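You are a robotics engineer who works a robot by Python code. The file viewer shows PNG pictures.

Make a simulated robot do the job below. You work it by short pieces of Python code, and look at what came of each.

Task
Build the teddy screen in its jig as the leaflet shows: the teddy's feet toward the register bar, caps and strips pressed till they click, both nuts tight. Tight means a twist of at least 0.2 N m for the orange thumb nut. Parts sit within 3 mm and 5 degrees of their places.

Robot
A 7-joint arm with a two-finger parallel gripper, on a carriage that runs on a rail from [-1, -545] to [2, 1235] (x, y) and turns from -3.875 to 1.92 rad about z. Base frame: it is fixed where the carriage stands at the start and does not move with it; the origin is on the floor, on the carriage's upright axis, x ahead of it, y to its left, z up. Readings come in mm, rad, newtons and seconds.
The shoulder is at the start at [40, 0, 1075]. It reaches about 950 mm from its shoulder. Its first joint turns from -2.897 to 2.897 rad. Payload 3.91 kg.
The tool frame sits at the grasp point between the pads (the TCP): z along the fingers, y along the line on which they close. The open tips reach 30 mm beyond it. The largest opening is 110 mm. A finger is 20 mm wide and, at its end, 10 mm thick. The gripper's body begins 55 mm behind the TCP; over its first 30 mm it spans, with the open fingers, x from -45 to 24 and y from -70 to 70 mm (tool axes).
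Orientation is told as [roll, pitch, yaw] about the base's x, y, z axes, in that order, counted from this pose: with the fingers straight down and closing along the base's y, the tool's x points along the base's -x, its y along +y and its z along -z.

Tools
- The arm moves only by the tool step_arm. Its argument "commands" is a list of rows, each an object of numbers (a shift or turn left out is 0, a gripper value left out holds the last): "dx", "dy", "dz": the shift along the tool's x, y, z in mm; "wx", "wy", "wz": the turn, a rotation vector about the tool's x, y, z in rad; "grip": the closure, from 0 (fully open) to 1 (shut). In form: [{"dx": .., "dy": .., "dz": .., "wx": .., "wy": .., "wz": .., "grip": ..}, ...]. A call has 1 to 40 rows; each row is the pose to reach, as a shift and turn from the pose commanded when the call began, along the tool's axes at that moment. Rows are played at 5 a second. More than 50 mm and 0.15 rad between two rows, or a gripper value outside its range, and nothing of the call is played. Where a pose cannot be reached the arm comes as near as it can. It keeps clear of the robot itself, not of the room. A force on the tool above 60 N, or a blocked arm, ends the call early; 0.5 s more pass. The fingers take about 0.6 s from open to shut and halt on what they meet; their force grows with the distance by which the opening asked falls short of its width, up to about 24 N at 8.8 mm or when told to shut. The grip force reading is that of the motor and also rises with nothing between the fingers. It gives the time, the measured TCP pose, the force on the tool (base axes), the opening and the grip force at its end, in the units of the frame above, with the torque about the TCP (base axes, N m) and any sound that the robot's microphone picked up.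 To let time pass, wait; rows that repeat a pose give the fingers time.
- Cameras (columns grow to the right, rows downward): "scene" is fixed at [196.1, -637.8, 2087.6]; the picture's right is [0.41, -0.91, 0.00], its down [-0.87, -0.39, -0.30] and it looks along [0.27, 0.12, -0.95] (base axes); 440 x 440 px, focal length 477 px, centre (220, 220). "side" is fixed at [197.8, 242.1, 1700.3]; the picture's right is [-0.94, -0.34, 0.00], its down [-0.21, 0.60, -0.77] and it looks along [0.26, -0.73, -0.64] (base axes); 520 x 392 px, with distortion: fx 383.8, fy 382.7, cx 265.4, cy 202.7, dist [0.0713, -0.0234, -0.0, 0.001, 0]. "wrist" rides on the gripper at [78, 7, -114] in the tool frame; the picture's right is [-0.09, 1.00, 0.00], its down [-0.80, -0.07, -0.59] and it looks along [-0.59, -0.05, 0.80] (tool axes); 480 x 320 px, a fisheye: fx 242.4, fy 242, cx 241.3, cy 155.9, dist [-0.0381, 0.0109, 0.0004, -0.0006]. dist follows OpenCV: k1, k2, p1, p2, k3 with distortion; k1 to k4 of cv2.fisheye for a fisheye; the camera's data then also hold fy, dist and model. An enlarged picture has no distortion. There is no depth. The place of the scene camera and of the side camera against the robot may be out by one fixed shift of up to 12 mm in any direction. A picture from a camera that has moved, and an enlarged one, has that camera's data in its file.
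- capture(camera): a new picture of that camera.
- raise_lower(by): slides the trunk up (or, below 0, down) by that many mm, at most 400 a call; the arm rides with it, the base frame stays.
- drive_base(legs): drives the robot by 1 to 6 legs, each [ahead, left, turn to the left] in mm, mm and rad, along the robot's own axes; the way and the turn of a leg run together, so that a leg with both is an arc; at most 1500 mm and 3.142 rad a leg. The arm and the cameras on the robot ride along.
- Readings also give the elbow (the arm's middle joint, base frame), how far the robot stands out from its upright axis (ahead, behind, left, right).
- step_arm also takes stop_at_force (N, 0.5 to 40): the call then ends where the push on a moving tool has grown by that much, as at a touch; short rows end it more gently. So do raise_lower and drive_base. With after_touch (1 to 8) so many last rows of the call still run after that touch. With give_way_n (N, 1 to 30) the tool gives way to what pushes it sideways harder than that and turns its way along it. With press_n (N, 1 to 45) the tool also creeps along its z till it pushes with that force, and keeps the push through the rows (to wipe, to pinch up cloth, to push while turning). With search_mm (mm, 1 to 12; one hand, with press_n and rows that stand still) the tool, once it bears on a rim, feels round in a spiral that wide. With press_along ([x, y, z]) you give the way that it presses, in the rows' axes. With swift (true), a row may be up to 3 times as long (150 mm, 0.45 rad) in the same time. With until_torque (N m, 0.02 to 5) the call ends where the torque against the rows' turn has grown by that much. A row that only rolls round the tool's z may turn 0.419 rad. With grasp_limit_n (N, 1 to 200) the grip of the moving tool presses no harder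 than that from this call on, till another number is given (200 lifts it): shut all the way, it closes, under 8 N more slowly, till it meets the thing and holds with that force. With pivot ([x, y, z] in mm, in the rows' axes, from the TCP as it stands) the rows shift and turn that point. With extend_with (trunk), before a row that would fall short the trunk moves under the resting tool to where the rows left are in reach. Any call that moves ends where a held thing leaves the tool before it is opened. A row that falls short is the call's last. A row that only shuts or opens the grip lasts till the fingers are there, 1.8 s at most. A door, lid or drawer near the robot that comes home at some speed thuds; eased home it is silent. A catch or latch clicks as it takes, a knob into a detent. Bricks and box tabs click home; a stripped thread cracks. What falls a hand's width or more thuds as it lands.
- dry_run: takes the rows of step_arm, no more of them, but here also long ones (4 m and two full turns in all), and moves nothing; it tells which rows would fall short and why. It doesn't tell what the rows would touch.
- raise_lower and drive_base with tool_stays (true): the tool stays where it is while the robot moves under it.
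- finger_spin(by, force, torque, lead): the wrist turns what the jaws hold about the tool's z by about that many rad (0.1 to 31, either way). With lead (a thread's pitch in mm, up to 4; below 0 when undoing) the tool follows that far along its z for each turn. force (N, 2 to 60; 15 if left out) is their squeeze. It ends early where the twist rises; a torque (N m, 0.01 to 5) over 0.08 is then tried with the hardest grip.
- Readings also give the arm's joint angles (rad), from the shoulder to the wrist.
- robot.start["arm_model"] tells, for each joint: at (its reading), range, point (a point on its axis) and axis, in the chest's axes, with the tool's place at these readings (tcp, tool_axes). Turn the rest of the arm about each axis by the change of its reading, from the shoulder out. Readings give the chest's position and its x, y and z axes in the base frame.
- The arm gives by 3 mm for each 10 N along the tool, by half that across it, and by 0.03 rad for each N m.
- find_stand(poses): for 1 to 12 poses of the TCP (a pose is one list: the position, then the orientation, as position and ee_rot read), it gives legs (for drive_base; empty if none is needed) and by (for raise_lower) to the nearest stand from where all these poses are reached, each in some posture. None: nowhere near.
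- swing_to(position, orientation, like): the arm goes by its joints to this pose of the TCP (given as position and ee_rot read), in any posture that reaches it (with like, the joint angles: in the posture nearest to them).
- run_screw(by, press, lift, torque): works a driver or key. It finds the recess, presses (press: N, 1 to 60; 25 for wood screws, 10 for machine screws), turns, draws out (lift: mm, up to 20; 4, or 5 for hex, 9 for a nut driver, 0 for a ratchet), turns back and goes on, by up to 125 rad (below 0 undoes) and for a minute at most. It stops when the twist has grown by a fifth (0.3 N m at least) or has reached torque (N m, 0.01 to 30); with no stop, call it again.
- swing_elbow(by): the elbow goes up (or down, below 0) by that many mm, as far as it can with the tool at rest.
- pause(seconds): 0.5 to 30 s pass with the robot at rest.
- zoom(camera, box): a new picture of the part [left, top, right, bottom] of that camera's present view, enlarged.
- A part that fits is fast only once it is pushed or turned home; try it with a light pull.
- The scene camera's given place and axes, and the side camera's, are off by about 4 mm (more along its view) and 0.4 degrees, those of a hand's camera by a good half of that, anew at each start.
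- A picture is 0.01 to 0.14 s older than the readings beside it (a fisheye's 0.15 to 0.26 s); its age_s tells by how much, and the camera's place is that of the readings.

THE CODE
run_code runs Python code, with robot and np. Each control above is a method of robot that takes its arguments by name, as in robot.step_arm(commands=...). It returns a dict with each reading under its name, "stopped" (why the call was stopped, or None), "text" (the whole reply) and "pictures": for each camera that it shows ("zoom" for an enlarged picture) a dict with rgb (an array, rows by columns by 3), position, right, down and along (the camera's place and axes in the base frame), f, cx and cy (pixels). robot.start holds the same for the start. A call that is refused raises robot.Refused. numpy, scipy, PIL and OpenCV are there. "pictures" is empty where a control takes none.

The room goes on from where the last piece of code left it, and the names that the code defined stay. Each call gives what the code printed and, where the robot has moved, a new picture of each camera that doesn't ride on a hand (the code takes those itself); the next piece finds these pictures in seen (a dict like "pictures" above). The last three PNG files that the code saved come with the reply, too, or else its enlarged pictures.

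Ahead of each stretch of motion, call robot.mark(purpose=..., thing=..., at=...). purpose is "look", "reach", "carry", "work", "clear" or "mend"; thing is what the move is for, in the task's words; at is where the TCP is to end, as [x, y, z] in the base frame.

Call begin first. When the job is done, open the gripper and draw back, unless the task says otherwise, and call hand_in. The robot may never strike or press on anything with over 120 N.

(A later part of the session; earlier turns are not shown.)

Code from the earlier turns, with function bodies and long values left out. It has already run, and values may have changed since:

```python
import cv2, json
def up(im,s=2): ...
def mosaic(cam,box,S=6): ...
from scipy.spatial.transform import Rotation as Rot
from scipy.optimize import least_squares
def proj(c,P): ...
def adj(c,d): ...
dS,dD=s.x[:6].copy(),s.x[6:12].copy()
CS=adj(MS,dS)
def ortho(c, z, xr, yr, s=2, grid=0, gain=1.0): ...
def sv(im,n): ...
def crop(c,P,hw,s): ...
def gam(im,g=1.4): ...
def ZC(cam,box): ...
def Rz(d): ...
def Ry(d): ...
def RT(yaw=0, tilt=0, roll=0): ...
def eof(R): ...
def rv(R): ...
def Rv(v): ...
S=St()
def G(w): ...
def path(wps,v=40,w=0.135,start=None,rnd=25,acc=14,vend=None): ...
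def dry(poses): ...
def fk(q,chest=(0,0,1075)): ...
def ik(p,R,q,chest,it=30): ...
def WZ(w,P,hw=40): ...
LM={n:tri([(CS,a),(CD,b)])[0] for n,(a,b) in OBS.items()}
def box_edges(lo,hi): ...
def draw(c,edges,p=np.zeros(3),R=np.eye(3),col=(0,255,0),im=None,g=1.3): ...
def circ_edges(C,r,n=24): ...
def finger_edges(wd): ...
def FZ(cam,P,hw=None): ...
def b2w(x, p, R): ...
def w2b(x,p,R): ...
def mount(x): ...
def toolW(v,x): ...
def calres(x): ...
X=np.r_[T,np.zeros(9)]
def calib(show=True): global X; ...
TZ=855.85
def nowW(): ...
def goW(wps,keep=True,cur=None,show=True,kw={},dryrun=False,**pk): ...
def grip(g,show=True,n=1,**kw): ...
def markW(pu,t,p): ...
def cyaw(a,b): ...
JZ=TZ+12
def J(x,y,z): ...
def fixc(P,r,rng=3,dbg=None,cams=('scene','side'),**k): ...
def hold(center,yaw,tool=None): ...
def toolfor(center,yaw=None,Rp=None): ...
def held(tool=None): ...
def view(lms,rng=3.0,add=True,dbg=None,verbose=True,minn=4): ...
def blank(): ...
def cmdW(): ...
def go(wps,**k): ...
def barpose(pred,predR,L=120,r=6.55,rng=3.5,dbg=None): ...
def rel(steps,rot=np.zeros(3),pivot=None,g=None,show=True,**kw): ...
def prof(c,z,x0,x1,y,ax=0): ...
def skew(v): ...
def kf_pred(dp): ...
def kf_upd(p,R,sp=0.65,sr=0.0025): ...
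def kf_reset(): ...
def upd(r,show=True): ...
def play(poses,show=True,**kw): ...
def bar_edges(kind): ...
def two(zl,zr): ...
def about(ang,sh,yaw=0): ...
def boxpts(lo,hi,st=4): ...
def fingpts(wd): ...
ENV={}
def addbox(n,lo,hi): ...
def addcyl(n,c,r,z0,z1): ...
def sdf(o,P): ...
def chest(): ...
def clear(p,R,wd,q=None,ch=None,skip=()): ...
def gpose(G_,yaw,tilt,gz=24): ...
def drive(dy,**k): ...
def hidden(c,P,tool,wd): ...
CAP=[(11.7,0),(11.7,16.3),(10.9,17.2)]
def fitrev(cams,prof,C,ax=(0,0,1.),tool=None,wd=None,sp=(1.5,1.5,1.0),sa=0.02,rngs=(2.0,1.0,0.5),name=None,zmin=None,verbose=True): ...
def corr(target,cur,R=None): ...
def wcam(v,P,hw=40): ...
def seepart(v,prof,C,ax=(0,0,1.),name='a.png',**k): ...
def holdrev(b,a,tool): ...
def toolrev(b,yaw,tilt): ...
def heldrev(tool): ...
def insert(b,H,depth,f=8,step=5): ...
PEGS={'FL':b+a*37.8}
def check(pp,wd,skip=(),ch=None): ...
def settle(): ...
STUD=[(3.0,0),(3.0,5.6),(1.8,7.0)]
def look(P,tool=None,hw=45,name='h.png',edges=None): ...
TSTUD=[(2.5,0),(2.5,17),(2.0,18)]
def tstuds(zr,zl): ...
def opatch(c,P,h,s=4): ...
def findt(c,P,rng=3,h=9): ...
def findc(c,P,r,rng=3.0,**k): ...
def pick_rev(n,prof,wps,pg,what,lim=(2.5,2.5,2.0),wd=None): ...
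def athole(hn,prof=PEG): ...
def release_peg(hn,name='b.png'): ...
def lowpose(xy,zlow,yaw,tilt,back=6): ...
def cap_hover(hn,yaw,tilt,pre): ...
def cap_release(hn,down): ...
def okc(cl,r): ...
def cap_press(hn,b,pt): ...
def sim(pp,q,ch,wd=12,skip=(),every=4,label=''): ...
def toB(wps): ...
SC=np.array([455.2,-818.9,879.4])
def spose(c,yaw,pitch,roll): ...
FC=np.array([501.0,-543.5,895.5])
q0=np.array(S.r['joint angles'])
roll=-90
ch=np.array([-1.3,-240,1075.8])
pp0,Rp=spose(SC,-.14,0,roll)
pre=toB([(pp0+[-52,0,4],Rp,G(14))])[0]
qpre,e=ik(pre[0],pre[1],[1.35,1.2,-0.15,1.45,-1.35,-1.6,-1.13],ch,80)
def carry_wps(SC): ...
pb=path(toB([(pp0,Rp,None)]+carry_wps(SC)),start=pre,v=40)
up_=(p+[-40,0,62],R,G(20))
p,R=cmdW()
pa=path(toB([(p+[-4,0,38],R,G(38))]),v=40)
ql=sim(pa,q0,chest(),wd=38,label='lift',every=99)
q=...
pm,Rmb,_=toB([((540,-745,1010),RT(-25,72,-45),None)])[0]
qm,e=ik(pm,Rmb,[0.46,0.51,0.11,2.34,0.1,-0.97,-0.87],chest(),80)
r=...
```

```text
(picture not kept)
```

```python
FS=mosaic('scene',[160,170,310,325]); FS=adj(FS,dS); FD=adj(mosaic('side',[190,185,315,290]),dD)
STUDS={}
for nm,P in(('Rfar',(560,-664,JZ+30)),('Rnear',(440,-663.7,JZ+30)),('Lfar',(561.3,-423.4,JZ+30)),('Lnear',(441.3,-422.8,JZ+30)),('Bl',(621.3,-484,JZ+30)),('Br',(621.3,-604,JZ+30))):
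    STUDS[nm]=fitrev([FS,FD],STUD,P,tool=nowW(),sp=(1,1,.5),sa=0.001)[0]
for nm,P in (('Tl',(381,-483,JZ+30)),('Tr',(381,-603,JZ+30))):
    STUDS[nm]=fitrev([FS,FD],TSTUD,P,tool=nowW(),sp=(1,1,.3),sa=0.0005,name='h.png' if nm=='Tl' else None)[0]
for n in PEGS: fitrev([FS,FD],CAP,np.r_[PEGS[n][:2],JZ+30],tool=nowW(),sp=(1,1,1),sa=0.01)
Zt=JZ+30
for y_ in(-455,-543,-625): print('y',y_,'front wall',prof(FS,Zt,385,390,y_),prof(FD,Zt,385,390,y_),'back wall',prof(FS,Zt,612.8,617,y_),prof(FD,Zt,612.8,617,y_))
for x_ in(415,500,590): print('x',x_,'left wall',prof(FS,Zt,-432,-427,x_,1),prof(FD,Zt,-432,-427,x_,1),'right wall',prof(FS,Zt,-660.5,-655,x_,1),prof(FD,Zt,-660.5,-655,x_,1))
for y_ in(-740,-900): print('screen x',prof(CS,881.4,339,345,y_),prof(CS,881.4,565,572,y_))
for x_ in(375,535): print('screen y',prof(CS,881.4,-709,-702,x_,1),prof(CS,881.4,-936,-929,x_,1))
sv(ortho(FS,Zt,(355,650),(-690,-395),4,0,1.5),'i.png')
```

```text
fit bottom [ 561.42 -663.21  898.06] axis lean deg [-0.  0.] n [37, 45] med [0.16, 0.05]
fit bottom [ 441.28 -663.43  897.82] axis lean deg [-0. -0.] n [0, 46] med [None, 0.05]
fit bottom [ 561.23 -423.19  897.94] axis lean deg [ 0. -0.] n [43, 45] med [0.15, 0.06]
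fit bottom [ 441.15 -422.77  898.12] axis lean deg [ 0. -0.] n [40, 45] med [0.12, 0.06]
fit bottom [ 621.84 -483.33  897.92] axis lean deg [-0. -0.] n [40, 43] med [0.19, 0.04]
fit bottom [ 621.63 -603.47  897.96] axis lean deg [-0. -0.] n [39, 42] med [0.16, 0.06]
fit bottom [ 381.37 -483.21  897.37] axis lean deg [0. 0.] n [68, 68] med [0.18, 0.1]
fit bottom [ 381.27 -602.6   897.84] axis lean deg [0. 0.] n [0, 71] med [None, 0.11]
fit bottom [ 380.92 -422.5   897.68] axis lean deg [ 0.77 -0.08] n [130, 143] med [0.14, 0.06]
fit bottom [ 381.35 -663.31  897.53] axis lean deg [ 0.05 -0.04] n [0, 151] med [None, 0.06]
fit bottom [ 621.15 -423.17  897.67] axis lean deg [ 0.02 -0.05] n [136, 152] med [0.15, 0.04]
fit bottom [ 621.28 -663.    897.88] axis lean deg [0.42 0.1 ] n [148, 152] med [0.13, 0.04]
y -455 front wall 386.9 386.7 back wall 615.85 615.7
y -543 front wall 386.95 386.85 back wall 615.65 615.5
y -625 front wall 385.2 389.55 back wall 615.5 615.4
x 415 left wall -428.4 -428.1 right wall -655.6 -656.7
x 500 left wall -428.5 -428.35 right wall -655.3 -656.6
x 590 left wall -428.7 -428.55 right wall -656.9 -656.4
screen x 342.1 568.4
screen x 341.65 568.15
screen y -705.55 -932.1
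screen y -705.9 -932.3
at 171 s; pictures: h.png, i.png
```

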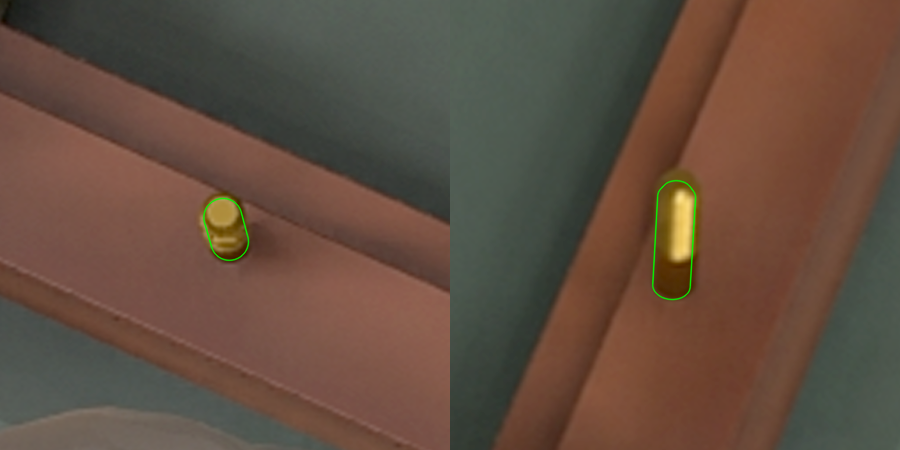

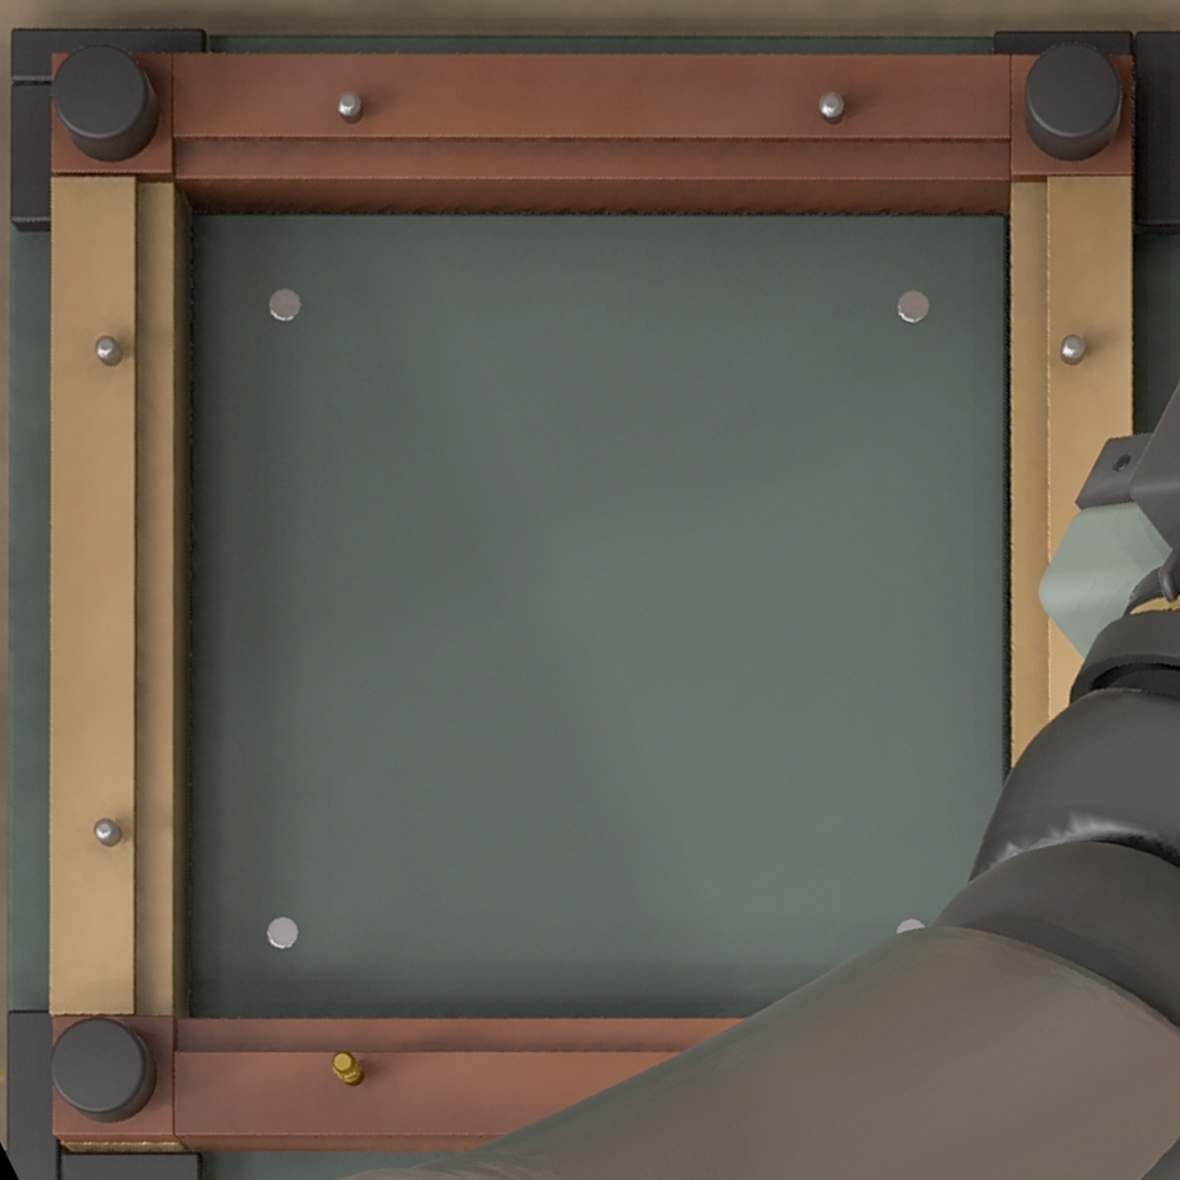

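```python
SC=np.array([455.07,-818.96,879.5]); FC=np.array([501.25,-543.0,895.5]); DEP=25
pp0,Rp=spose(SC,-.13,0,roll)
w1=[((360,-812,985),RT(-5,86,-82),G(14)),(pp0+[-62,0,55],Rp,G(12)),(pp0+[-58,0,3],Rp,G(12)),(pp0+[-36,0,1],Rp,G(12))]
pp=go(w1,v=40,rnd=15,vend=6,dryrun=True); cl=check(pp,14); r=dry(pp)
if okc(cl,r):
    play(pp); settle()
    v=view(list(LM),add=False); tip=v['tool'][0]+v['tool'][1]@[0,0,35]
    def screen_edges():
        return box_edges((-104.3,-104.3,-2),(104.3,104.3,2))+box_edges((-113.2,-102.2,-2),(113.2,102.2,2))+box_edges((-102.2,-113.2,-2),(102.2,113.2,2))
    c=wcam(v,tip,60); c=crop(c,tip,150,3); im=draw(c,finger_edges(12),*v['tool']); im=draw(c,screen_edges(),SC,Rz(-.13),(255,255,0),im)
    c2=crop(FZ('side',tip),tip,90,5); im2=draw(c2,finger_edges(12),*v['tool']); im2=draw(c2,screen_edges(),SC,Rz(-.13),(255,255,0),im2)
    sv(np.hstack([im,im2]),'h.png'); sv(up(gam(v['w']['rgb'],1.2),1.5),'a.png')
```

```text
clearance {'fing': (7.6, 'table'), 'hand': (32.0, 'rwall'), 'arm': (85.9, 'rwall')} ik 0.0 [ 1.35  1.23 -0.17  1.42 -1.35 -1.62 -1.05]
dry: every row is in reach
time_s: 174.5 | position: [308.4, -812.1, 871.8] | ee_rot: [-1.571, -0.001, 1.572] | ft_force: [0.3, -0.5, -0.4] | torque: [0.01, 0.0, 0.0] | gripper_width: 12.4 | finger_force: 0.0 | joint angles: [1.344, 1.236, -0.18, 1.41, -1.337, -1.635, -1.049] | elbow: [118.9, -600.3, 1164.6]
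   meas-cmd [-1.35  0.35 -1.03] [0.04 0.02 0.07] W [ 299.42 -818.34  879.47]
tool by view [ 299.22 -818.34  879.57] [-89.98  -0.04  89.94] | view-reading [0. 0. 0.] [0. 0. 0.] | view-cmd [-0.63  0.1  -0.21] [0.01 0.02 0.06]
at 175 s; pictures: scene, side, h.png, a.png
```

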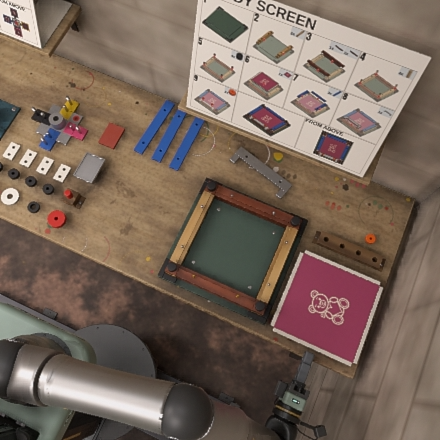

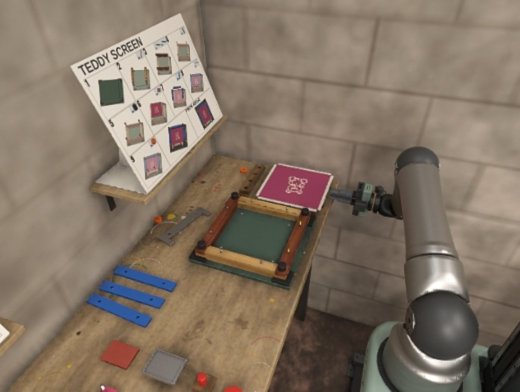

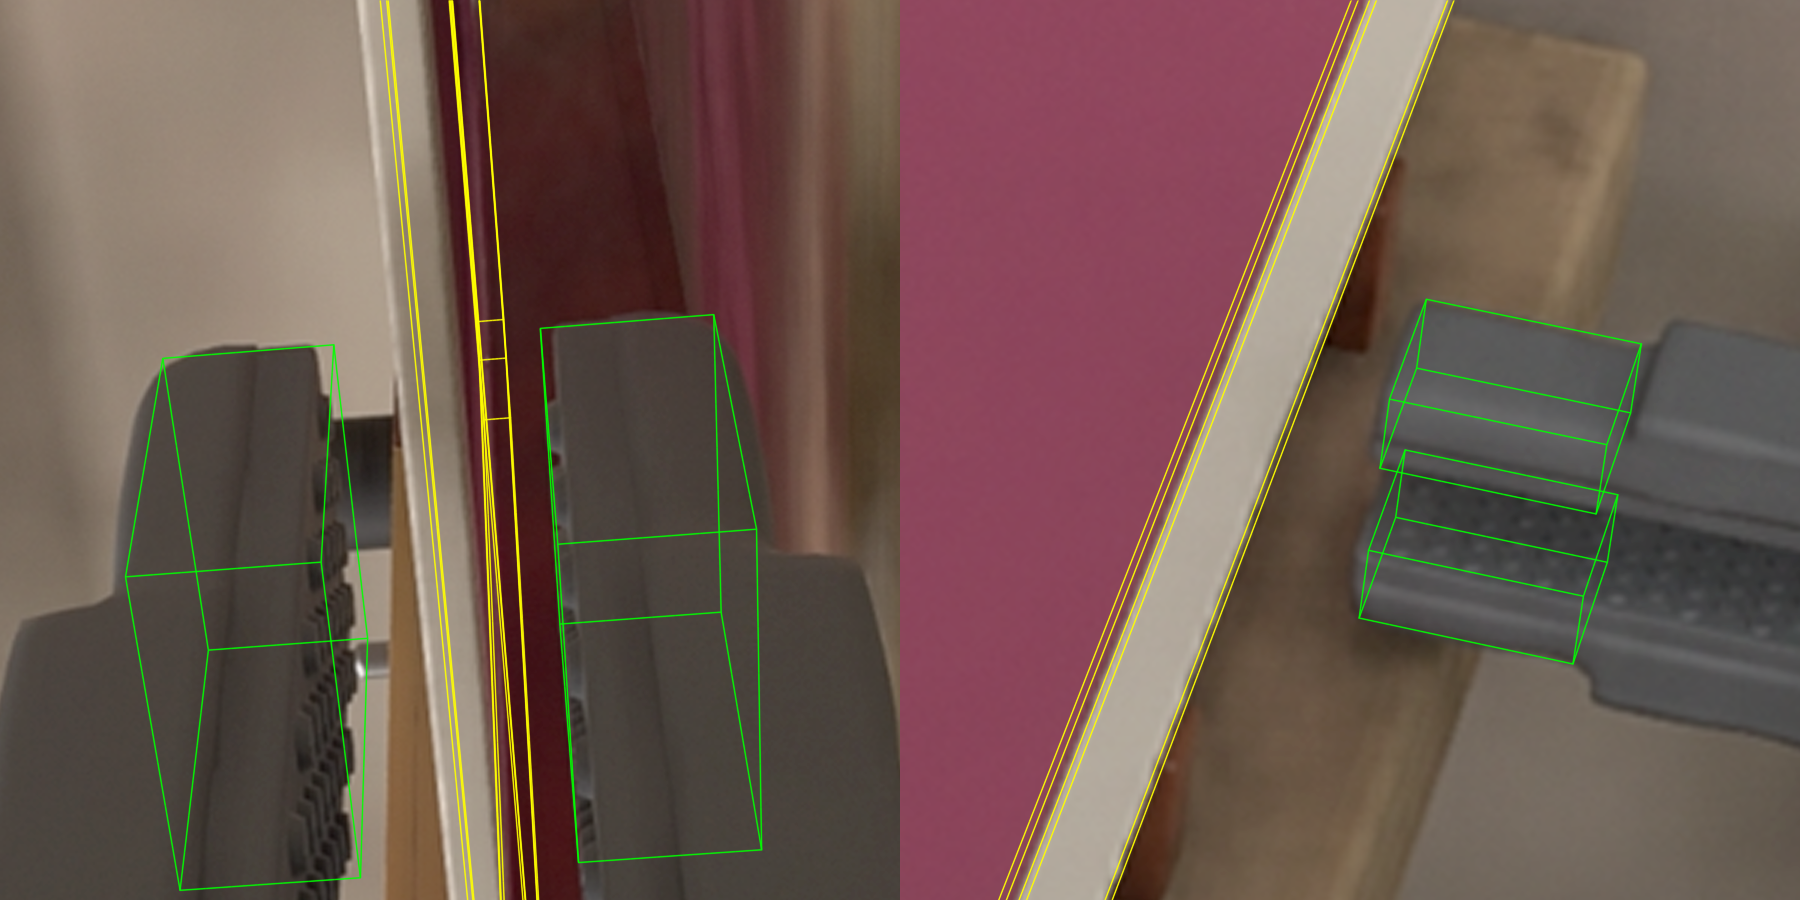

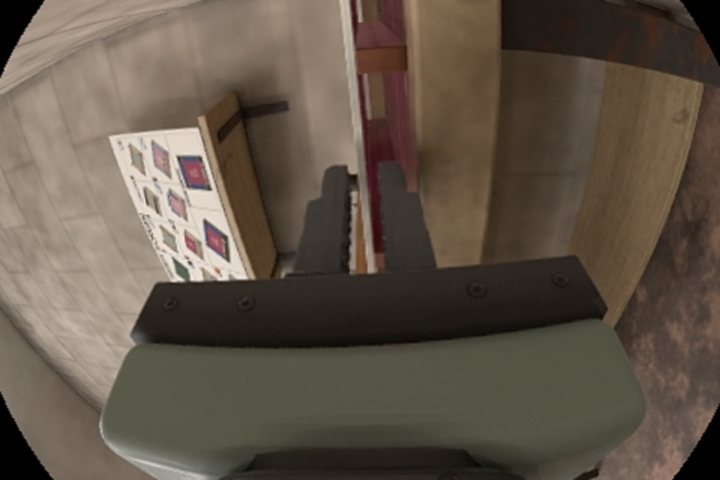

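```python
rel([(6,-.2,1.2),(15,-.2,1.3),(25,-.2,1.3),(33,-.2,1.3),(37,-.2,1.3)],stop_at_force=4)
grip(1.0); 
tool=nowW(); tip=tool[0]+tool[1]@[0,0,20]
def screen_pose(c0,R0_,cams=None,name=None,sp=1.5,sa=0.01,verbose=True):
    """fit the screen's pose from the teddy drawing and the hems' corners, by matching patches with the first scene mosaic"""
    Rs=Rz(-.13); loc=[(x_,y_) for x_ in(-104,104) for y_ in(-104,104)]+[(15,36),(-18,26),(23,-35),(-21,-35),(0,11)]
    loc=[np.array([x_,y_,1.9]) for x_,y_ in loc]; x=np.zeros(6)
    def pose(x): return c0+x[:3],Rv(x[3:])@R0_
    ob=[]; s=4; cache={}
    for it,rng in enumerate((5,2)):
        c,R=pose(x); ob=[]
        for i,l in enumerate(loc):
            corner=i<4; h=8 if corner else 12
            ctr=l*[.96,.96,1] if corner else l
            def pat(cam,c_,R_,hh):
                g=np.arange(int(2*hh*s)+1)/s-hh; A,B=np.meshgrid(g,g,indexing='ij'); uv=proj(cam,c_+(ctr+np.stack([A,B,A*0],-1))@R_.T)-.5
                im=cv2.remap(cam['rgb'].astype(np.float32),uv[...,0].astype(np.float32),uv[...,1].astype(np.float32),cv2.INTER_LINEAR,borderMode=cv2.BORDER_REPLICATE)
                im=cv2.GaussianBlur(im,(0,0),1.5); return np.ascontiguousarray((im[...,0]-im[...,1])/(im[...,0]+im[...,1]+5))
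            t=pat(CS,SC,Rs,h)
            if corner:
                g=np.arange(int(2*h*s)+1)/s-h; A,B=np.meshgrid(g+ctr[0],g+ctr[1],indexing='ij'); mask=(((abs(A)<103.6)&(abs(B)<103.6))|((abs(A)<112)&(abs(B)<101))|((abs(B)<112)&(abs(A)<101))).astype(np.float32)
            else: mask=np.ones_like(t)
            P=c+R@ctr
            for cn in('scene','side'):
                if (i,cn) not in cache: cache[i,cn]=FZ(cn,P) if i<5 else cache[4,cn]
                cam=cache[i,cn]
                if hidden(cam,P[None],nowW(),S.r['gripper_width'])[0]: continue
                m=np.nan_to_num(cv2.matchTemplate(pat(cam,c,R,h+rng),t,cv2.TM_CCOEFF_NORMED,mask=mask),posinf=0,neginf=0); a,b=np.unravel_index(m.argmax(),m.shape)
                if m.max()<.85 or not(0<a<m.shape[0]-1 and 0<b<m.shape[1]-1): continue
                sub=lambda a,b,c_:(a-c_)/(2*(a-2*b+c_))
                dd=np.array([(a+sub(*m[a-1:a+2,b]))/s-rng,(b+sub(*m[a,b-1:b+2]))/s-rng,0]); ob.append((i,cn,cam,ctr,proj(cam,c+R@(ctr+dd))))
        f=lambda x:np.concatenate([(proj(cam,pose(x)[0]+pose(x)[1]@l)-uv)*.45/.15 for _,_,cam,l,uv in ob]+[x[:3]/sp/3,x[3:]/sa/3])
        so=least_squares(f,x,loss='soft_l1',x_scale=[1,1,1,.01,.01,.01]); x=so.x
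    c,R=pose(x)
    if verbose: print('screen',c,np.degrees(Rot.from_matrix(R).as_euler('xyz')),'seen',[(i,cn[:2]) for i,cn,*_ in ob],'res',np.abs(so.fun[:-6]).max().round(1) if ob else None)
    return c,R
sc,sR=screen_pose(SC,Rz(-.13))
c2=crop(FZ('side',tip),tip,90,4); im2=draw(c2,finger_edges(4),*tool); c3=crop(FZ('scene',tip),tip,90,4); im3=draw(c3,finger_edges(4),*tool)
sv(np.hstack([im2,im3]),'h.png')
```

```text
time_s: 176.9 | position: [347.3, -813.1, 874.1] | ee_rot: [-1.571, -0.001, 1.572] | ft_force: [-0.1, -0.4, -0.5] | torque: [-0.01, -0.02, 0.03] | gripper_width: 12.4 | finger_force: 0.1 | joint angles: [1.299, 1.239, -0.155, 1.388, -1.3, -1.585, -1.033] | elbow: [136.1, -596.7, 1165.6]
   meas-cmd [ 1.47 -0.7   0.69] [0.01 0.02 0.06] W [ 338.32 -819.42  881.75]
time_s: 177.5 | position: [347.2, -813.0, 874.1] | ee_rot: [-1.571, -0.001, 1.572] | ft_force: [0.0, 0.4, -0.1] | mean force: [0.37, -0.12, -0.34] | torque: [-0.01, -0.04, 0.03] | gripper_width: 3.5 | finger_force: 23.7 | joint angles: [1.299, 1.239, -0.155, 1.388, -1.3, -1.585, -1.033] | elbow: [134.4, -597.3, 1163.4]
   meas-cmd [ 0.73 -0.29  0.39] [0.01 0.02 0.04] W [ 338.22 -819.32  881.75]
screen [ 455.06 -818.97  879.67] [ 0.07 -0.08 -0.11] seen [(0, 'sc'), (0, 'si'), (1, 'sc'), (1, 'si'), (2, 'sc'), (2, 'si'), (3, 'sc'), (3, 'si'), (4, 'sc'), (4, 'si'), (5, 'sc'), (5, 'si'), (6, 'sc'), (6, 'si'), (7, 'sc'), (7, 'si'), (8, 'sc'), (8, 'si')] res 2.3
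at 178 s; pictures: scene, side, h.png
```

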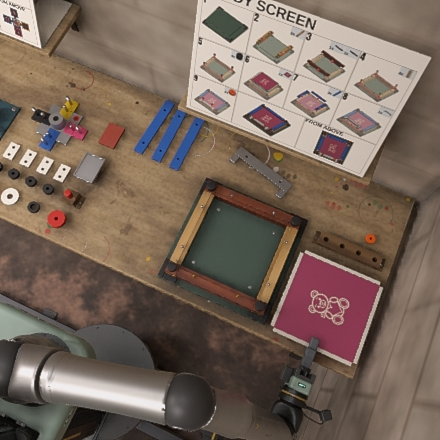

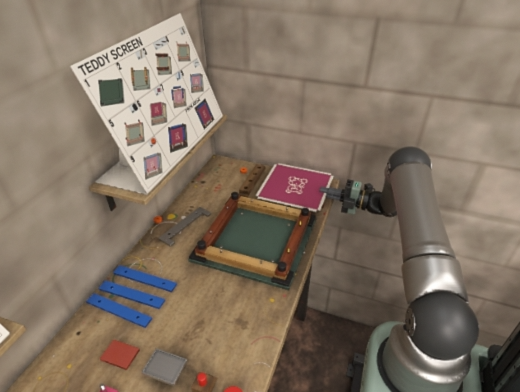

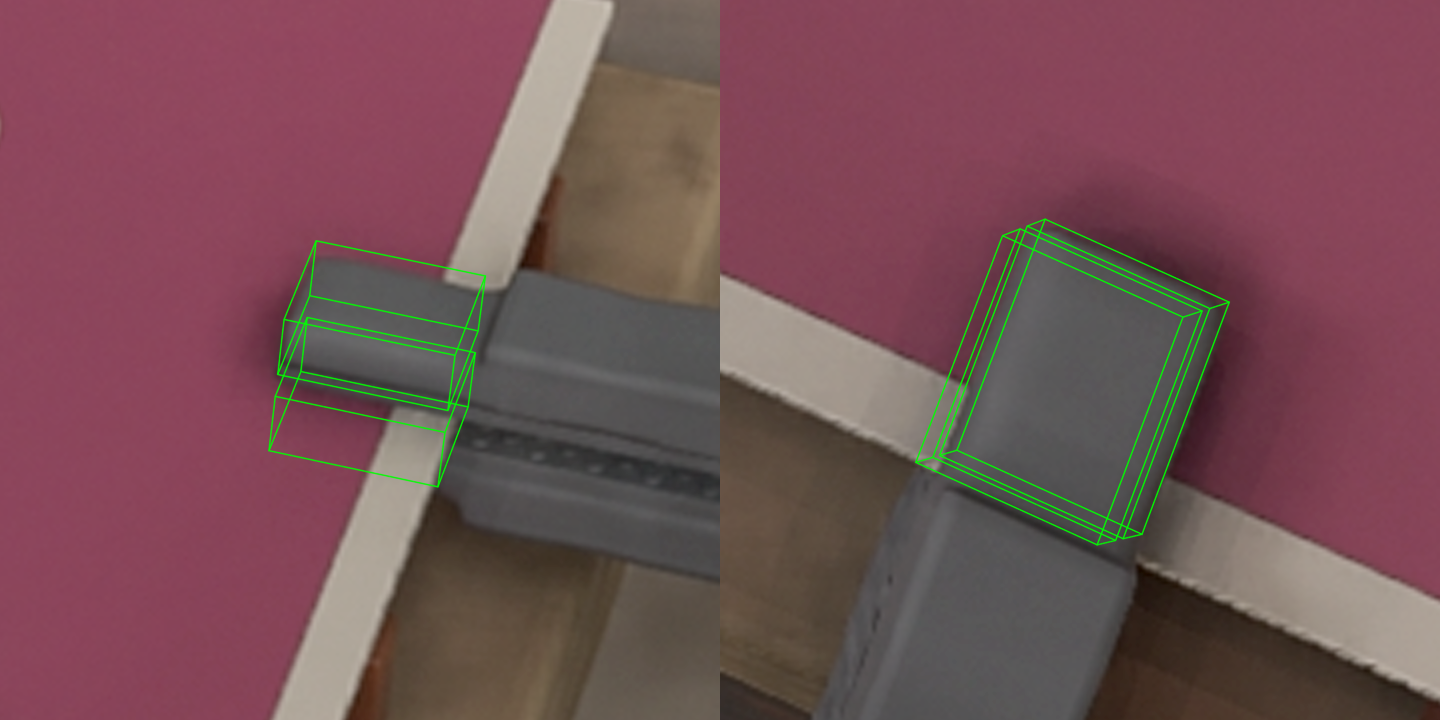

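```python
tool=(np.array([337.3,-819.3,879.7]),nowW()[1]); S.hp=tool[1].T@(sc-tool[0]); S.hR=tool[1].T@sR; print(S.hp)
def sp2(c,yaw,pitch): return toolfor(np.array(c,float),Rp=Rz(yaw)@Ry(pitch))
p,R=cmdW()
wps=[(p+[0,0,60],R,None),(*sp2((490,-780,995),-6,0),None),(*sp2((535,-680,1000),-40,1),None),(*sp2((515,-570,995),-78,2),None),(*sp2(FC+[0,1.5,80],-90,4),None),(*sp2(FC+[0,1.5,52],-90.05,4),None)]
pp=go(wps,v=34,w=0.11,acc=9,rnd=25,vend=6,dryrun=True); cl=check(pp,4,('screen',)); r=dry(pp); print(len(pp))
if okc(cl,r):
    markW('carry','screen',sp2(FC+[0,0,12],-90,6)[0]); play(pp); settle(); print(S.r['mean force'],S.r['torque'])
    for n in list(LM):
        if n[0]=='Y': del LM[n]
    ENV.pop('screen'); addbox('rests',(336,-885,TZ),(572,-755,878))
    hc,hR=held(); print(hc,np.degrees(Rot.from_matrix(hR).as_euler('xyz'))); sc,sR=screen_pose(hc,hR,sp=2,sa=.02)
    g=ZC('side',[190,185,330,290]); sv(draw(crop(g,sc,195,3),screen_edges(),sc,sR),'h.png')
```

```text
[ -0.44  -0.01 117.76]
clearance {'fing': (14.7, 'table'), 'hand': (27.9, 'ts2'), 'arm': (51.2, 'capFL')} ik 0.0 [ 0.36  0.96  0.52  1.93  1.41 -1.88 -1.92]
dry: every row is in reach
23
time_s: 182.6 | position: [509.6, -417.3, 949.2] | ee_rot: [-1.497, -0.003, 0.006] | ft_force: [-0.2, -0.9, -1.2] | torque: [0.08, -0.01, 0.03] | gripper_width: 3.5 | finger_force: 24.2 | joint angles: [0.237, 0.909, 0.347, 1.934, 1.487, -1.754, -1.908] | elbow: [355.5, -299.7, 1279.3]
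   meas-cmd [0.71 0.08 0.78] [ 0.12 -0.17  0.22] W [ 501.52 -423.96  956.68]
[0.22, -0.31, -0.74] [0.07, -0.01, 0.0]
[ 502.43 -541.3   947.84] [  0.17   4.12 -89.82]
screen [ 503.64 -540.16  944.36] [ -0.15   5.56 -89.73] seen [(0, 'sc'), (0, 'si'), (1, 'sc'), (1, 'si'), (2, 'sc'), (3, 'sc'), (3, 'si'), (4, 'sc'), (5, 'sc'), (6, 'sc'), (7, 'sc'), (8, 'sc')] res 5.5
at 183 s; pictures: scene, side, h.png
```

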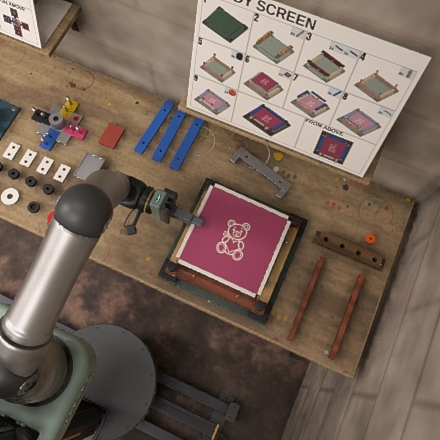

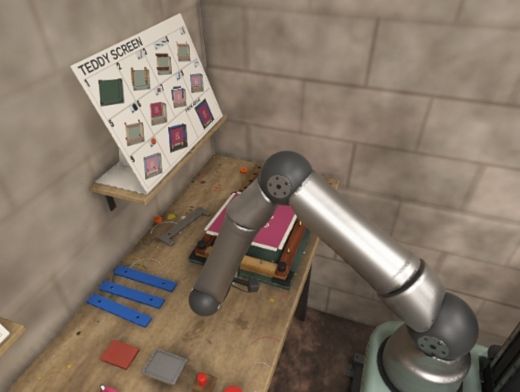

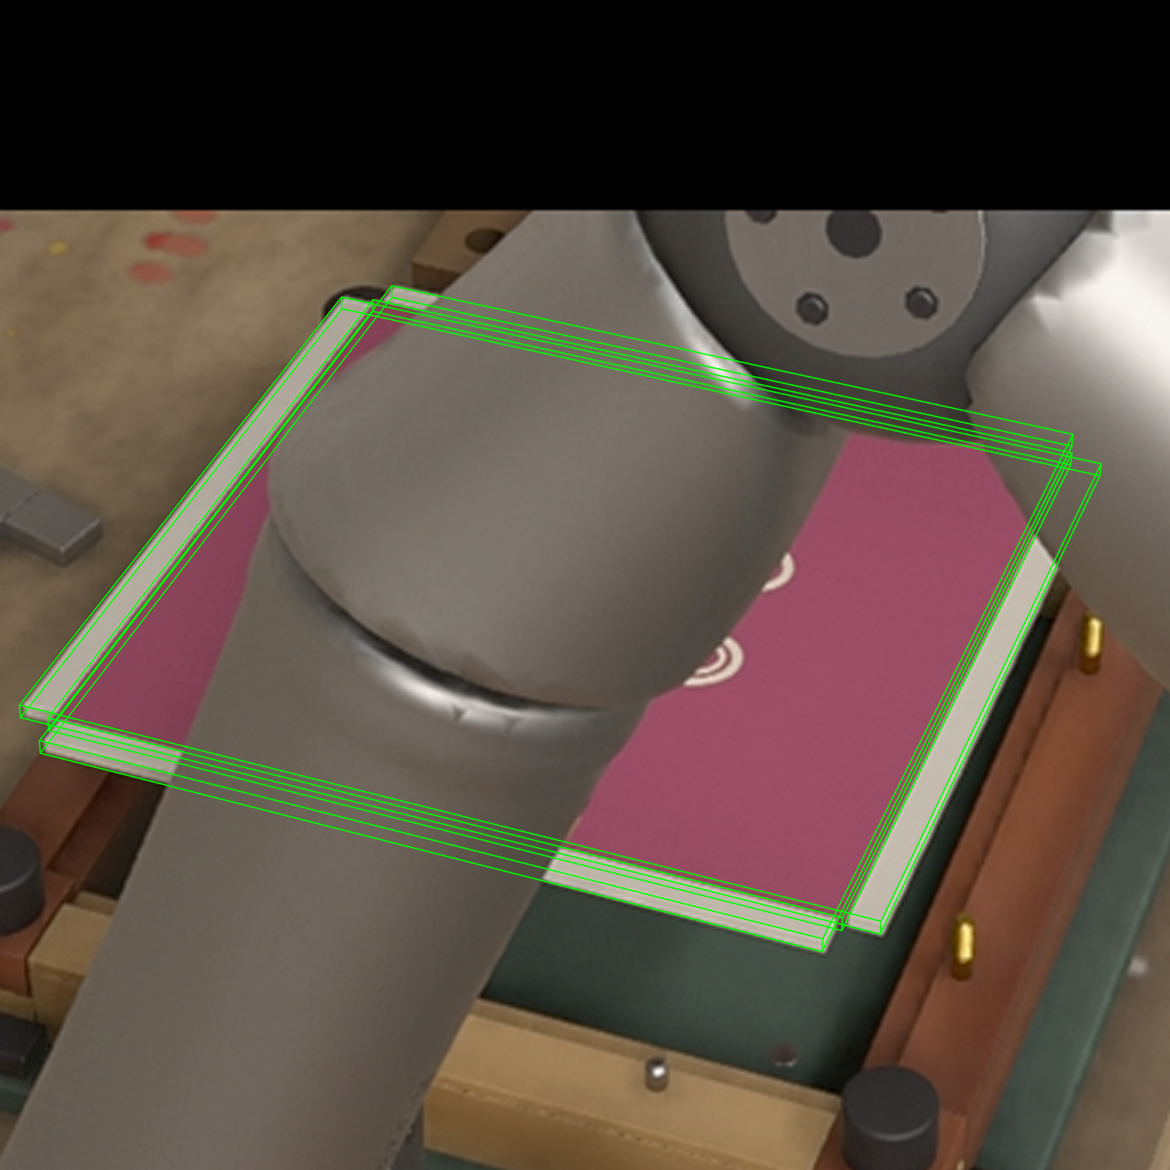

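```python
def spitch(yfar,zfar,al,x=FC[0],yaw=-90.05):
    R=Rz(yaw)@Ry(al); return np.array([x,yfar,zfar])-R@[113.2,0,-2],R
def to_screen(ct,Rt,sc,sR,via=(),**k):
    """move so that the screen goes from its measured pose to the wanted one"""
    pc,Rc=cmdW(); hp=Rc.T@(sc-pc); hR=Rc.T@sR; wps=[]
    for c_,R_ in list(via)+[(ct,Rt)]: Rn=R_@hR.T; wps.append((c_-Rn@hp,Rn,None))
    return go(wps,**k)
ct,Rt=spitch(-655.3,901.5,7.4); print(ct)
to_screen(ct,Rt,sc,sR,via=[(np.r_[ct[:2],sc[2]-6],Rt)],v=12,acc=6,vend=4,rnd=4,w=.04); settle()
sc,sR=screen_pose(ct,Rt,sp=2,sa=.02); print('far edge',sc+sR@[113.2,100,-2],sc+sR@[113.2,-100,-2],'near',sc+sR@[-113.2,0,-2])
ims=[]
for P in(J(105,-105,900),J(-105,-105,900),J(-105,105,920),J(105,105,920)):
    ims.append(draw(crop(FZ('scene',P),P,55,4),screen_edges(),sc,sR))
sv(np.hstack(ims),'h.png')
```

```text
[ 501.35 -543.3   918.06]
time_s: 184.5 | position: [508.9, -421.4, 927.4] | ee_rot: [-1.47, 0.0, -0.004] | ft_force: [0.3, -0.1, -0.1] | torque: [0.06, 0.02, -0.04] | gripper_width: 3.5 | finger_force: 23.5 | joint angles: [0.243, 0.953, 0.34, 1.918, 1.489, -1.728, -1.883] | elbow: [363.2, -304.7, 1267.1]
   meas-cmd [ 1.17 -0.5   0.9 ] [-0.22  0.2  -0.07] W [ 500.8  -428.06  934.88]
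screen [ 501.35 -543.65  917.53] [ -0.09   7.22 -90.22] seen [(0, 'sc'), (0, 'si'), (1, 'sc'), (1, 'si'), (2, 'sc'), (3, 'sc'), (4, 'sc'), (5, 'sc'), (6, 'sc'), (7, 'sc'), (8, 'sc')] res 5.6
far edge [ 600.92 -656.06  901.15] [ 400.92 -655.33  901.48] near [ 501.79 -431.09  929.77]
at 185 s; pictures: scene, side, h.png
```

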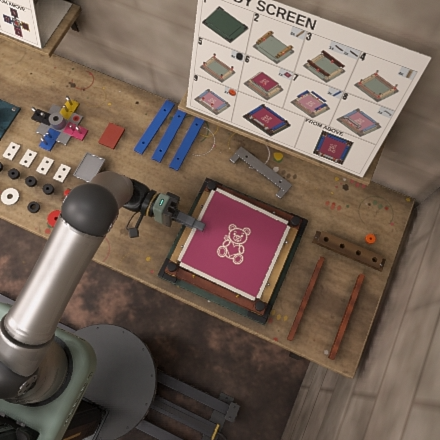

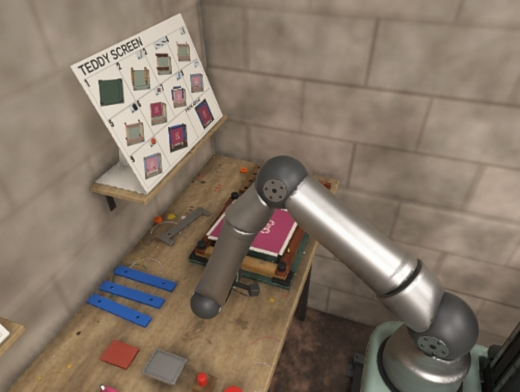

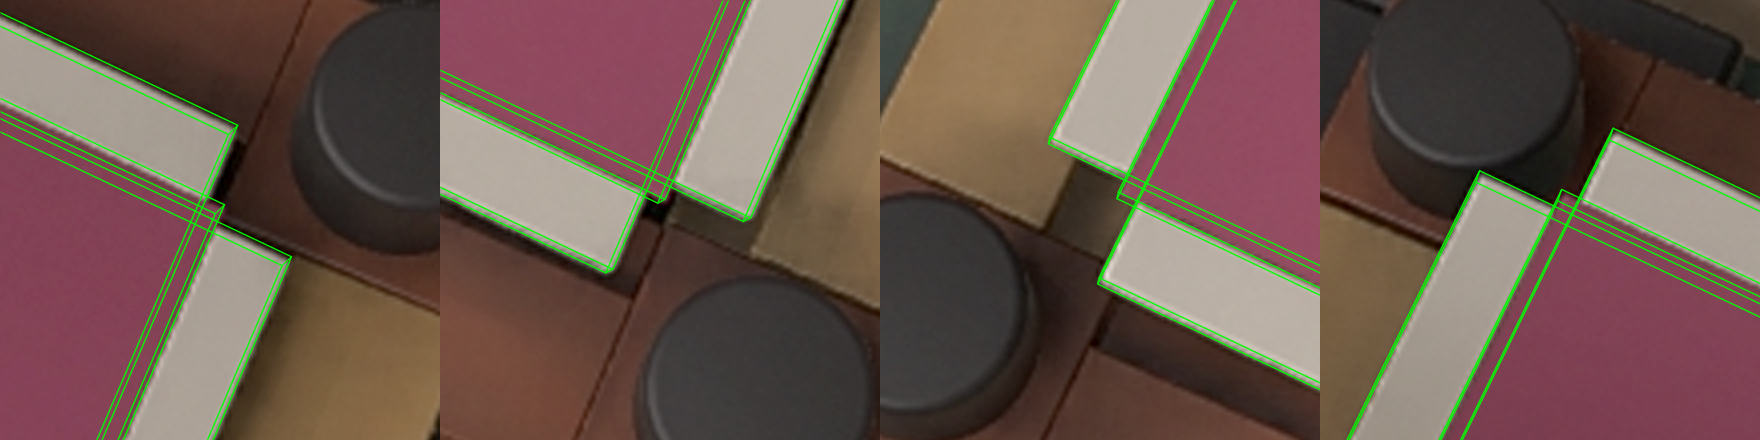

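```python
ct,Rt=spitch(-655.8,893.4,8.2,x=501.3); c1,R1=spitch(-655.8,897,7.8,x=501.3)
E_=ct+Rt@[-113.2,0,-2]; print(E_)
Rx_=Rz(-90.05)@Ry(9.0); cx_=E_-Rx_@[-113.2,0,-2]   # 3 mm of over-travel at the far edge takes the sag out
to_screen(cx_,Rx_,sc,sR,via=[(c1,R1),(ct,Rt)],v=3,acc=3,vend=3,rnd=0,w=.008); settle(); print(S.r['mean force'],S.r['torque'])
sc,sR=screen_pose(ct,Rt,sp=2,sa=.02); print('far edge',sc+sR@[113.2,100,-2],sc+sR@[113.2,-100,-2],'near',sc+sR@[-113.2,0,-2])
ims=[]
for cam,P in(('scene',J(105,-105,897)),('scene',J(-105,-105,897)),('side',J(105,-105,897))):
    ims.append(gam(crop(FZ(cam,P),P,50,5)['rgb']))
sv(np.hstack(ims),'h.png')
```

```text
[ 501.5  -431.71  925.69]
time_s: 186.3 | position: [508.5, -421.3, 922.0] | ee_rot: [-1.439, -0.002, -0.002] | ft_force: [0.1, 0.0, -1.2] | torque: [-0.03, 0.06, 0.02] | gripper_width: 3.5 | finger_force: 23.8 | joint angles: [0.251, 0.949, 0.349, 1.92, 1.494, -1.705, -1.881] | elbow: [363.2, -306.4, 1266.5]
   meas-cmd [ 0.55  0.6  -0.88] [-0.18  0.13 -0.08] W [ 500.39 -427.96  929.48]
[1.06, 0.04, 0.16] [-0.02, 0.04, -0.03]
screen [ 501.14 -543.8   911.82] [  0.04   8.05 -90.21] seen [(0, 'sc'), (0, 'si'), (1, 'sc'), (1, 'si'), (2, 'sc'), (3, 'sc'), (4, 'sc'), (5, 'sc'), (6, 'sc'), (7, 'sc'), (8, 'sc')] res 5.2
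far edge [ 600.74 -655.98  894.06] [ 400.74 -655.22  893.93] near [ 501.56 -431.43  925.69]
at 187 s; pictures: scene, side, h.png
```

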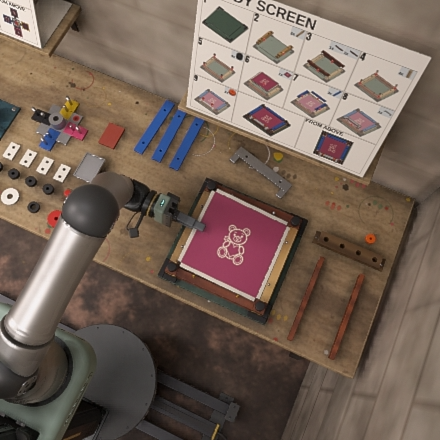

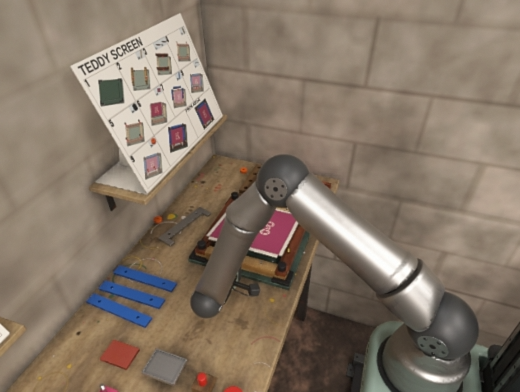

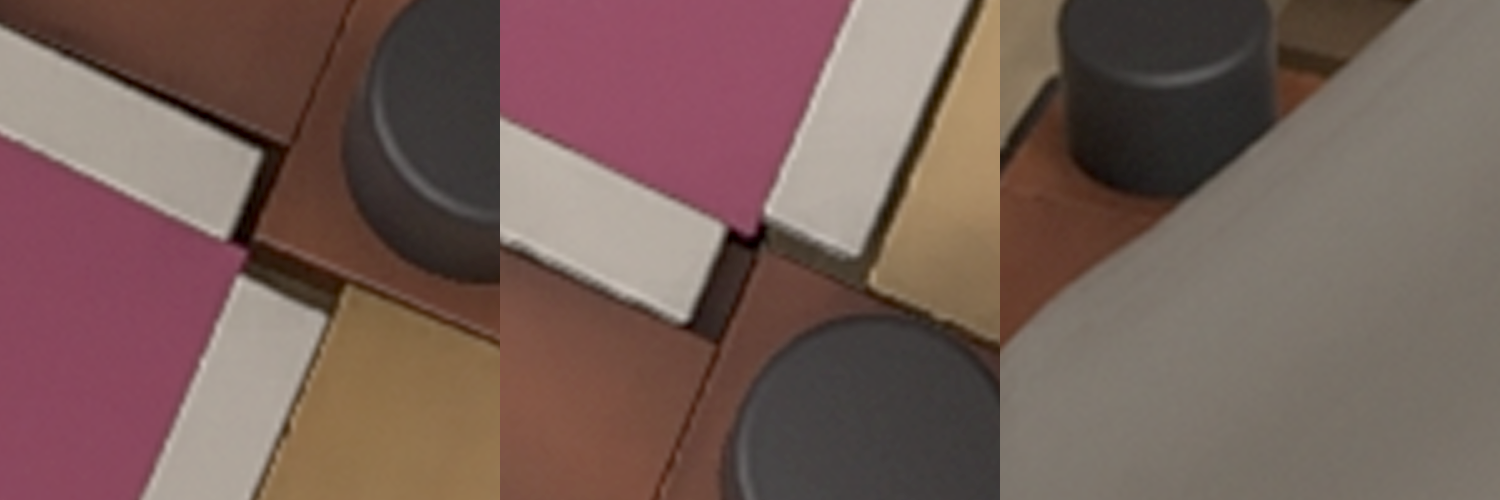

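```python
def un(ph): ph=np.radians(ph); return np.array([0,-np.cos(ph),-np.sin(ph)]),np.array([0,-np.sin(ph),np.cos(ph)])
def Epos(z,push=0): return np.array([501.45,-655.6-push+np.sqrt(226.4**2-(z-894)**2),z])
B1=('b',np.array([400,-437.8,868.]),np.array([600,-408.2,893.9]));B2=('b',np.array([400,-428.6,868.]),np.array([600,-408.2,897.85]))
def fclear(ph,d,z,push):
    u,n=un(ph); T0=Epos(z,push)+d*u; s_=np.linspace(0,60,121)[:,None]
    P=np.vstack([T0-s_*u-np.where(s_<25,10,14.5)*n,T0-np.linspace(0,10,21)[:,None]*n]); return min(sdf(B1,P).min(),sdf(B2,P).min())
KEY=[(7.6,25.5,4,925.7,0),(10,25.5,13,924,.2),(15,25.5,18,922.5,.4),(21.5,25.5,22,921.5,.6),(28,25.5,26,921,.8),(34.5,25.5,30,920.5,1),(41,25.3,34,920.5,1.2),(47,24,34,0,1.2),(52,20.5,34,0,1.2),(56,16,34,0,1.2),(60,11,34,0,1.2),(63,6.5,34,0,1.2),(65,3,34,0,1.2),(66,0.5,34,0,1.2)]
poses=[]
for ph,d,wd,z,push in KEY:
    if z==0:
        z=900.
        while fclear(ph,d,z,push)<2.6: z+=.1
    u,n=un(ph); tcp=Epos(z,push)-(30-d)*u+wd/2*n; al=np.degrees(np.arcsin((z-894)/226.4))
    print(ph,d,round(z,1),'lower clr %.1f'%fclear(ph,d,z,push),'upper clr %.1f'%(wd*np.cos(np.radians(ph-al))-d*np.sin(np.radians(ph-al))-4),tcp)
    poses.append((tcp,RT(-90.2,90-ph,roll),G(wd)))
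print(cmdW()[0],np.degrees(rv(cmdW()[1]@poses[0][1].T)))
blank()
```

```text
7.6 25.5 925.7 lower clr 13.5 upper clr 0.2 [ 501.45 -427.23  928.28]
10 25.5 924 lower clr 11.8 upper clr 7.9 [ 501.45 -428.09  931.18]
15 25.5 922.5 lower clr 10.5 upper clr 10.4 [ 501.45 -429.38  932.36]
21.5 25.5 921.5 lower clr 10.0 upper clr 10.9 [ 501.45 -431.32  933.38]
28 25.5 921 lower clr 10.1 upper clr 11.0 [ 501.45 -433.75  934.59]
34.5 25.5 920.5 lower clr 8.5 upper clr 10.7 [ 501.45 -436.54  935.41]
41 25.3 920.5 lower clr 6.2 upper clr 9.8 [ 501.45 -439.56  936.41]
47 24 918.9 lower clr 2.6 upper clr 6.1 [ 501.45 -440.11  934.88]
52 20.5 918.9 lower clr 2.7 upper clr 5.1 [ 501.45 -439.32  936.85]
56 16 916.2 lower clr 2.7 upper clr 5.4 [ 501.45 -437.76  937.31]
60 11 915.0 lower clr 2.6 upper clr 6.7 [ 501.45 -436.6   939.95]
63 6.5 910.8 lower clr 2.6 upper clr 8.1 [ 501.45 -435.5   939.46]
65 3 907.4 lower clr 2.6 upper clr 9.5 [ 501.45 -434.79  939.05]
66 0.5 905.0 lower clr 2.6 upper clr 10.9 [ 501.45 -434.2   938.86]
[ 500.02 -428.38  930.07] [ 0.08 -0.19  0.03]
at 187 s; pictures: a.png
```

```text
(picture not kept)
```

```python
offS=cmdW()[0]-poses[0][0]; Roff=cmdW()[1]@poses[0][1].T
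rowsB=toB([(p_+offS,R_,g_) for p_,R_,g_ in poses])
q=sim(rowsB,S.r['joint angles'],chest(),wd=34,skip=('frame',),every=6); dry(rowsB[1:])
markW('carry','screen',poses[-1][0])
play(rowsB[1:8]); settle(); print(S.r['mean force'],S.r['torque'])
ct,Rt=spitch(-656.3,894,6.4,x=501.2)
sc,sR=screen_pose(ct,Rt,sp=2,sa=.02); print('far edge',sc+sR@[113.2,100,-2],sc+sR@[113.2,-100,-2],'near',sc+sR@[-113.2,0,-2])
look(np.array([501,-433,915.]),hw=40)
```

```text
0 [ 0.25  0.95  0.35  1.92  1.49 -1.71 -1.89] e 0.000 dq 0.01 elb [ 362. -307. 1269.]
 6 [ 0.55  0.73  0.58  1.97  1.69 -1.24 -2.16] e 0.000 dq 0.09 elb [ 286. -366. 1338.]
 12 [ 0.8   0.68  0.75  1.93  1.99 -0.99 -2.49] e 0.000 dq 0.03 elb [ 240. -409. 1353.]
 13 [ 0.81  0.69  0.76  1.93  2.   -0.99 -2.51] e 0.000 dq 0.01 elb [ 238. -411. 1352.]
 {'fing': (20.3, 'jig'), 'hand': (25.0, 'table'), 'arm': (51.4, 'table')}
dry: every row is in reach
time_s: 188.8 | position: [508.3, -434.2, 929.8] | ee_rot: [-0.754, -0.001, 0.001] | ft_force: [1.1, 0.2, 0.3] | torque: [0.03, 0.02, 0.03] | gripper_width: 33.9 | finger_force: 0.5 | joint angles: [0.609, 0.71, 0.611, 1.972, 1.74, -1.159, -2.225] | elbow: [275.2, -372.7, 1346.2]
   meas-cmd [0.15 0.4  0.61] [-0.21 -0.03  0.13] W [ 500.17 -440.86  937.29]
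[0.2, 1.11, -0.16] [-0.02, -0.01, -0.03]
screen [ 500.82 -544.91  907.78] [ -0.18   6.47 -90.16] seen [(0, 'sc'), (0, 'si'), (1, 'sc'), (2, 'sc'), (2, 'si'), (3, 'sc'), (4, 'sc'), (5, 'sc'), (6, 'sc'), (7, 'sc'), (7, 'si'), (8, 'sc')] res 2.2
far edge [ 600.51 -657.4   892.73] [ 400.51 -656.92  893.36] near [ 501.12 -432.2   918.55]
at 189 s; pictures: scene, side, h.png
```

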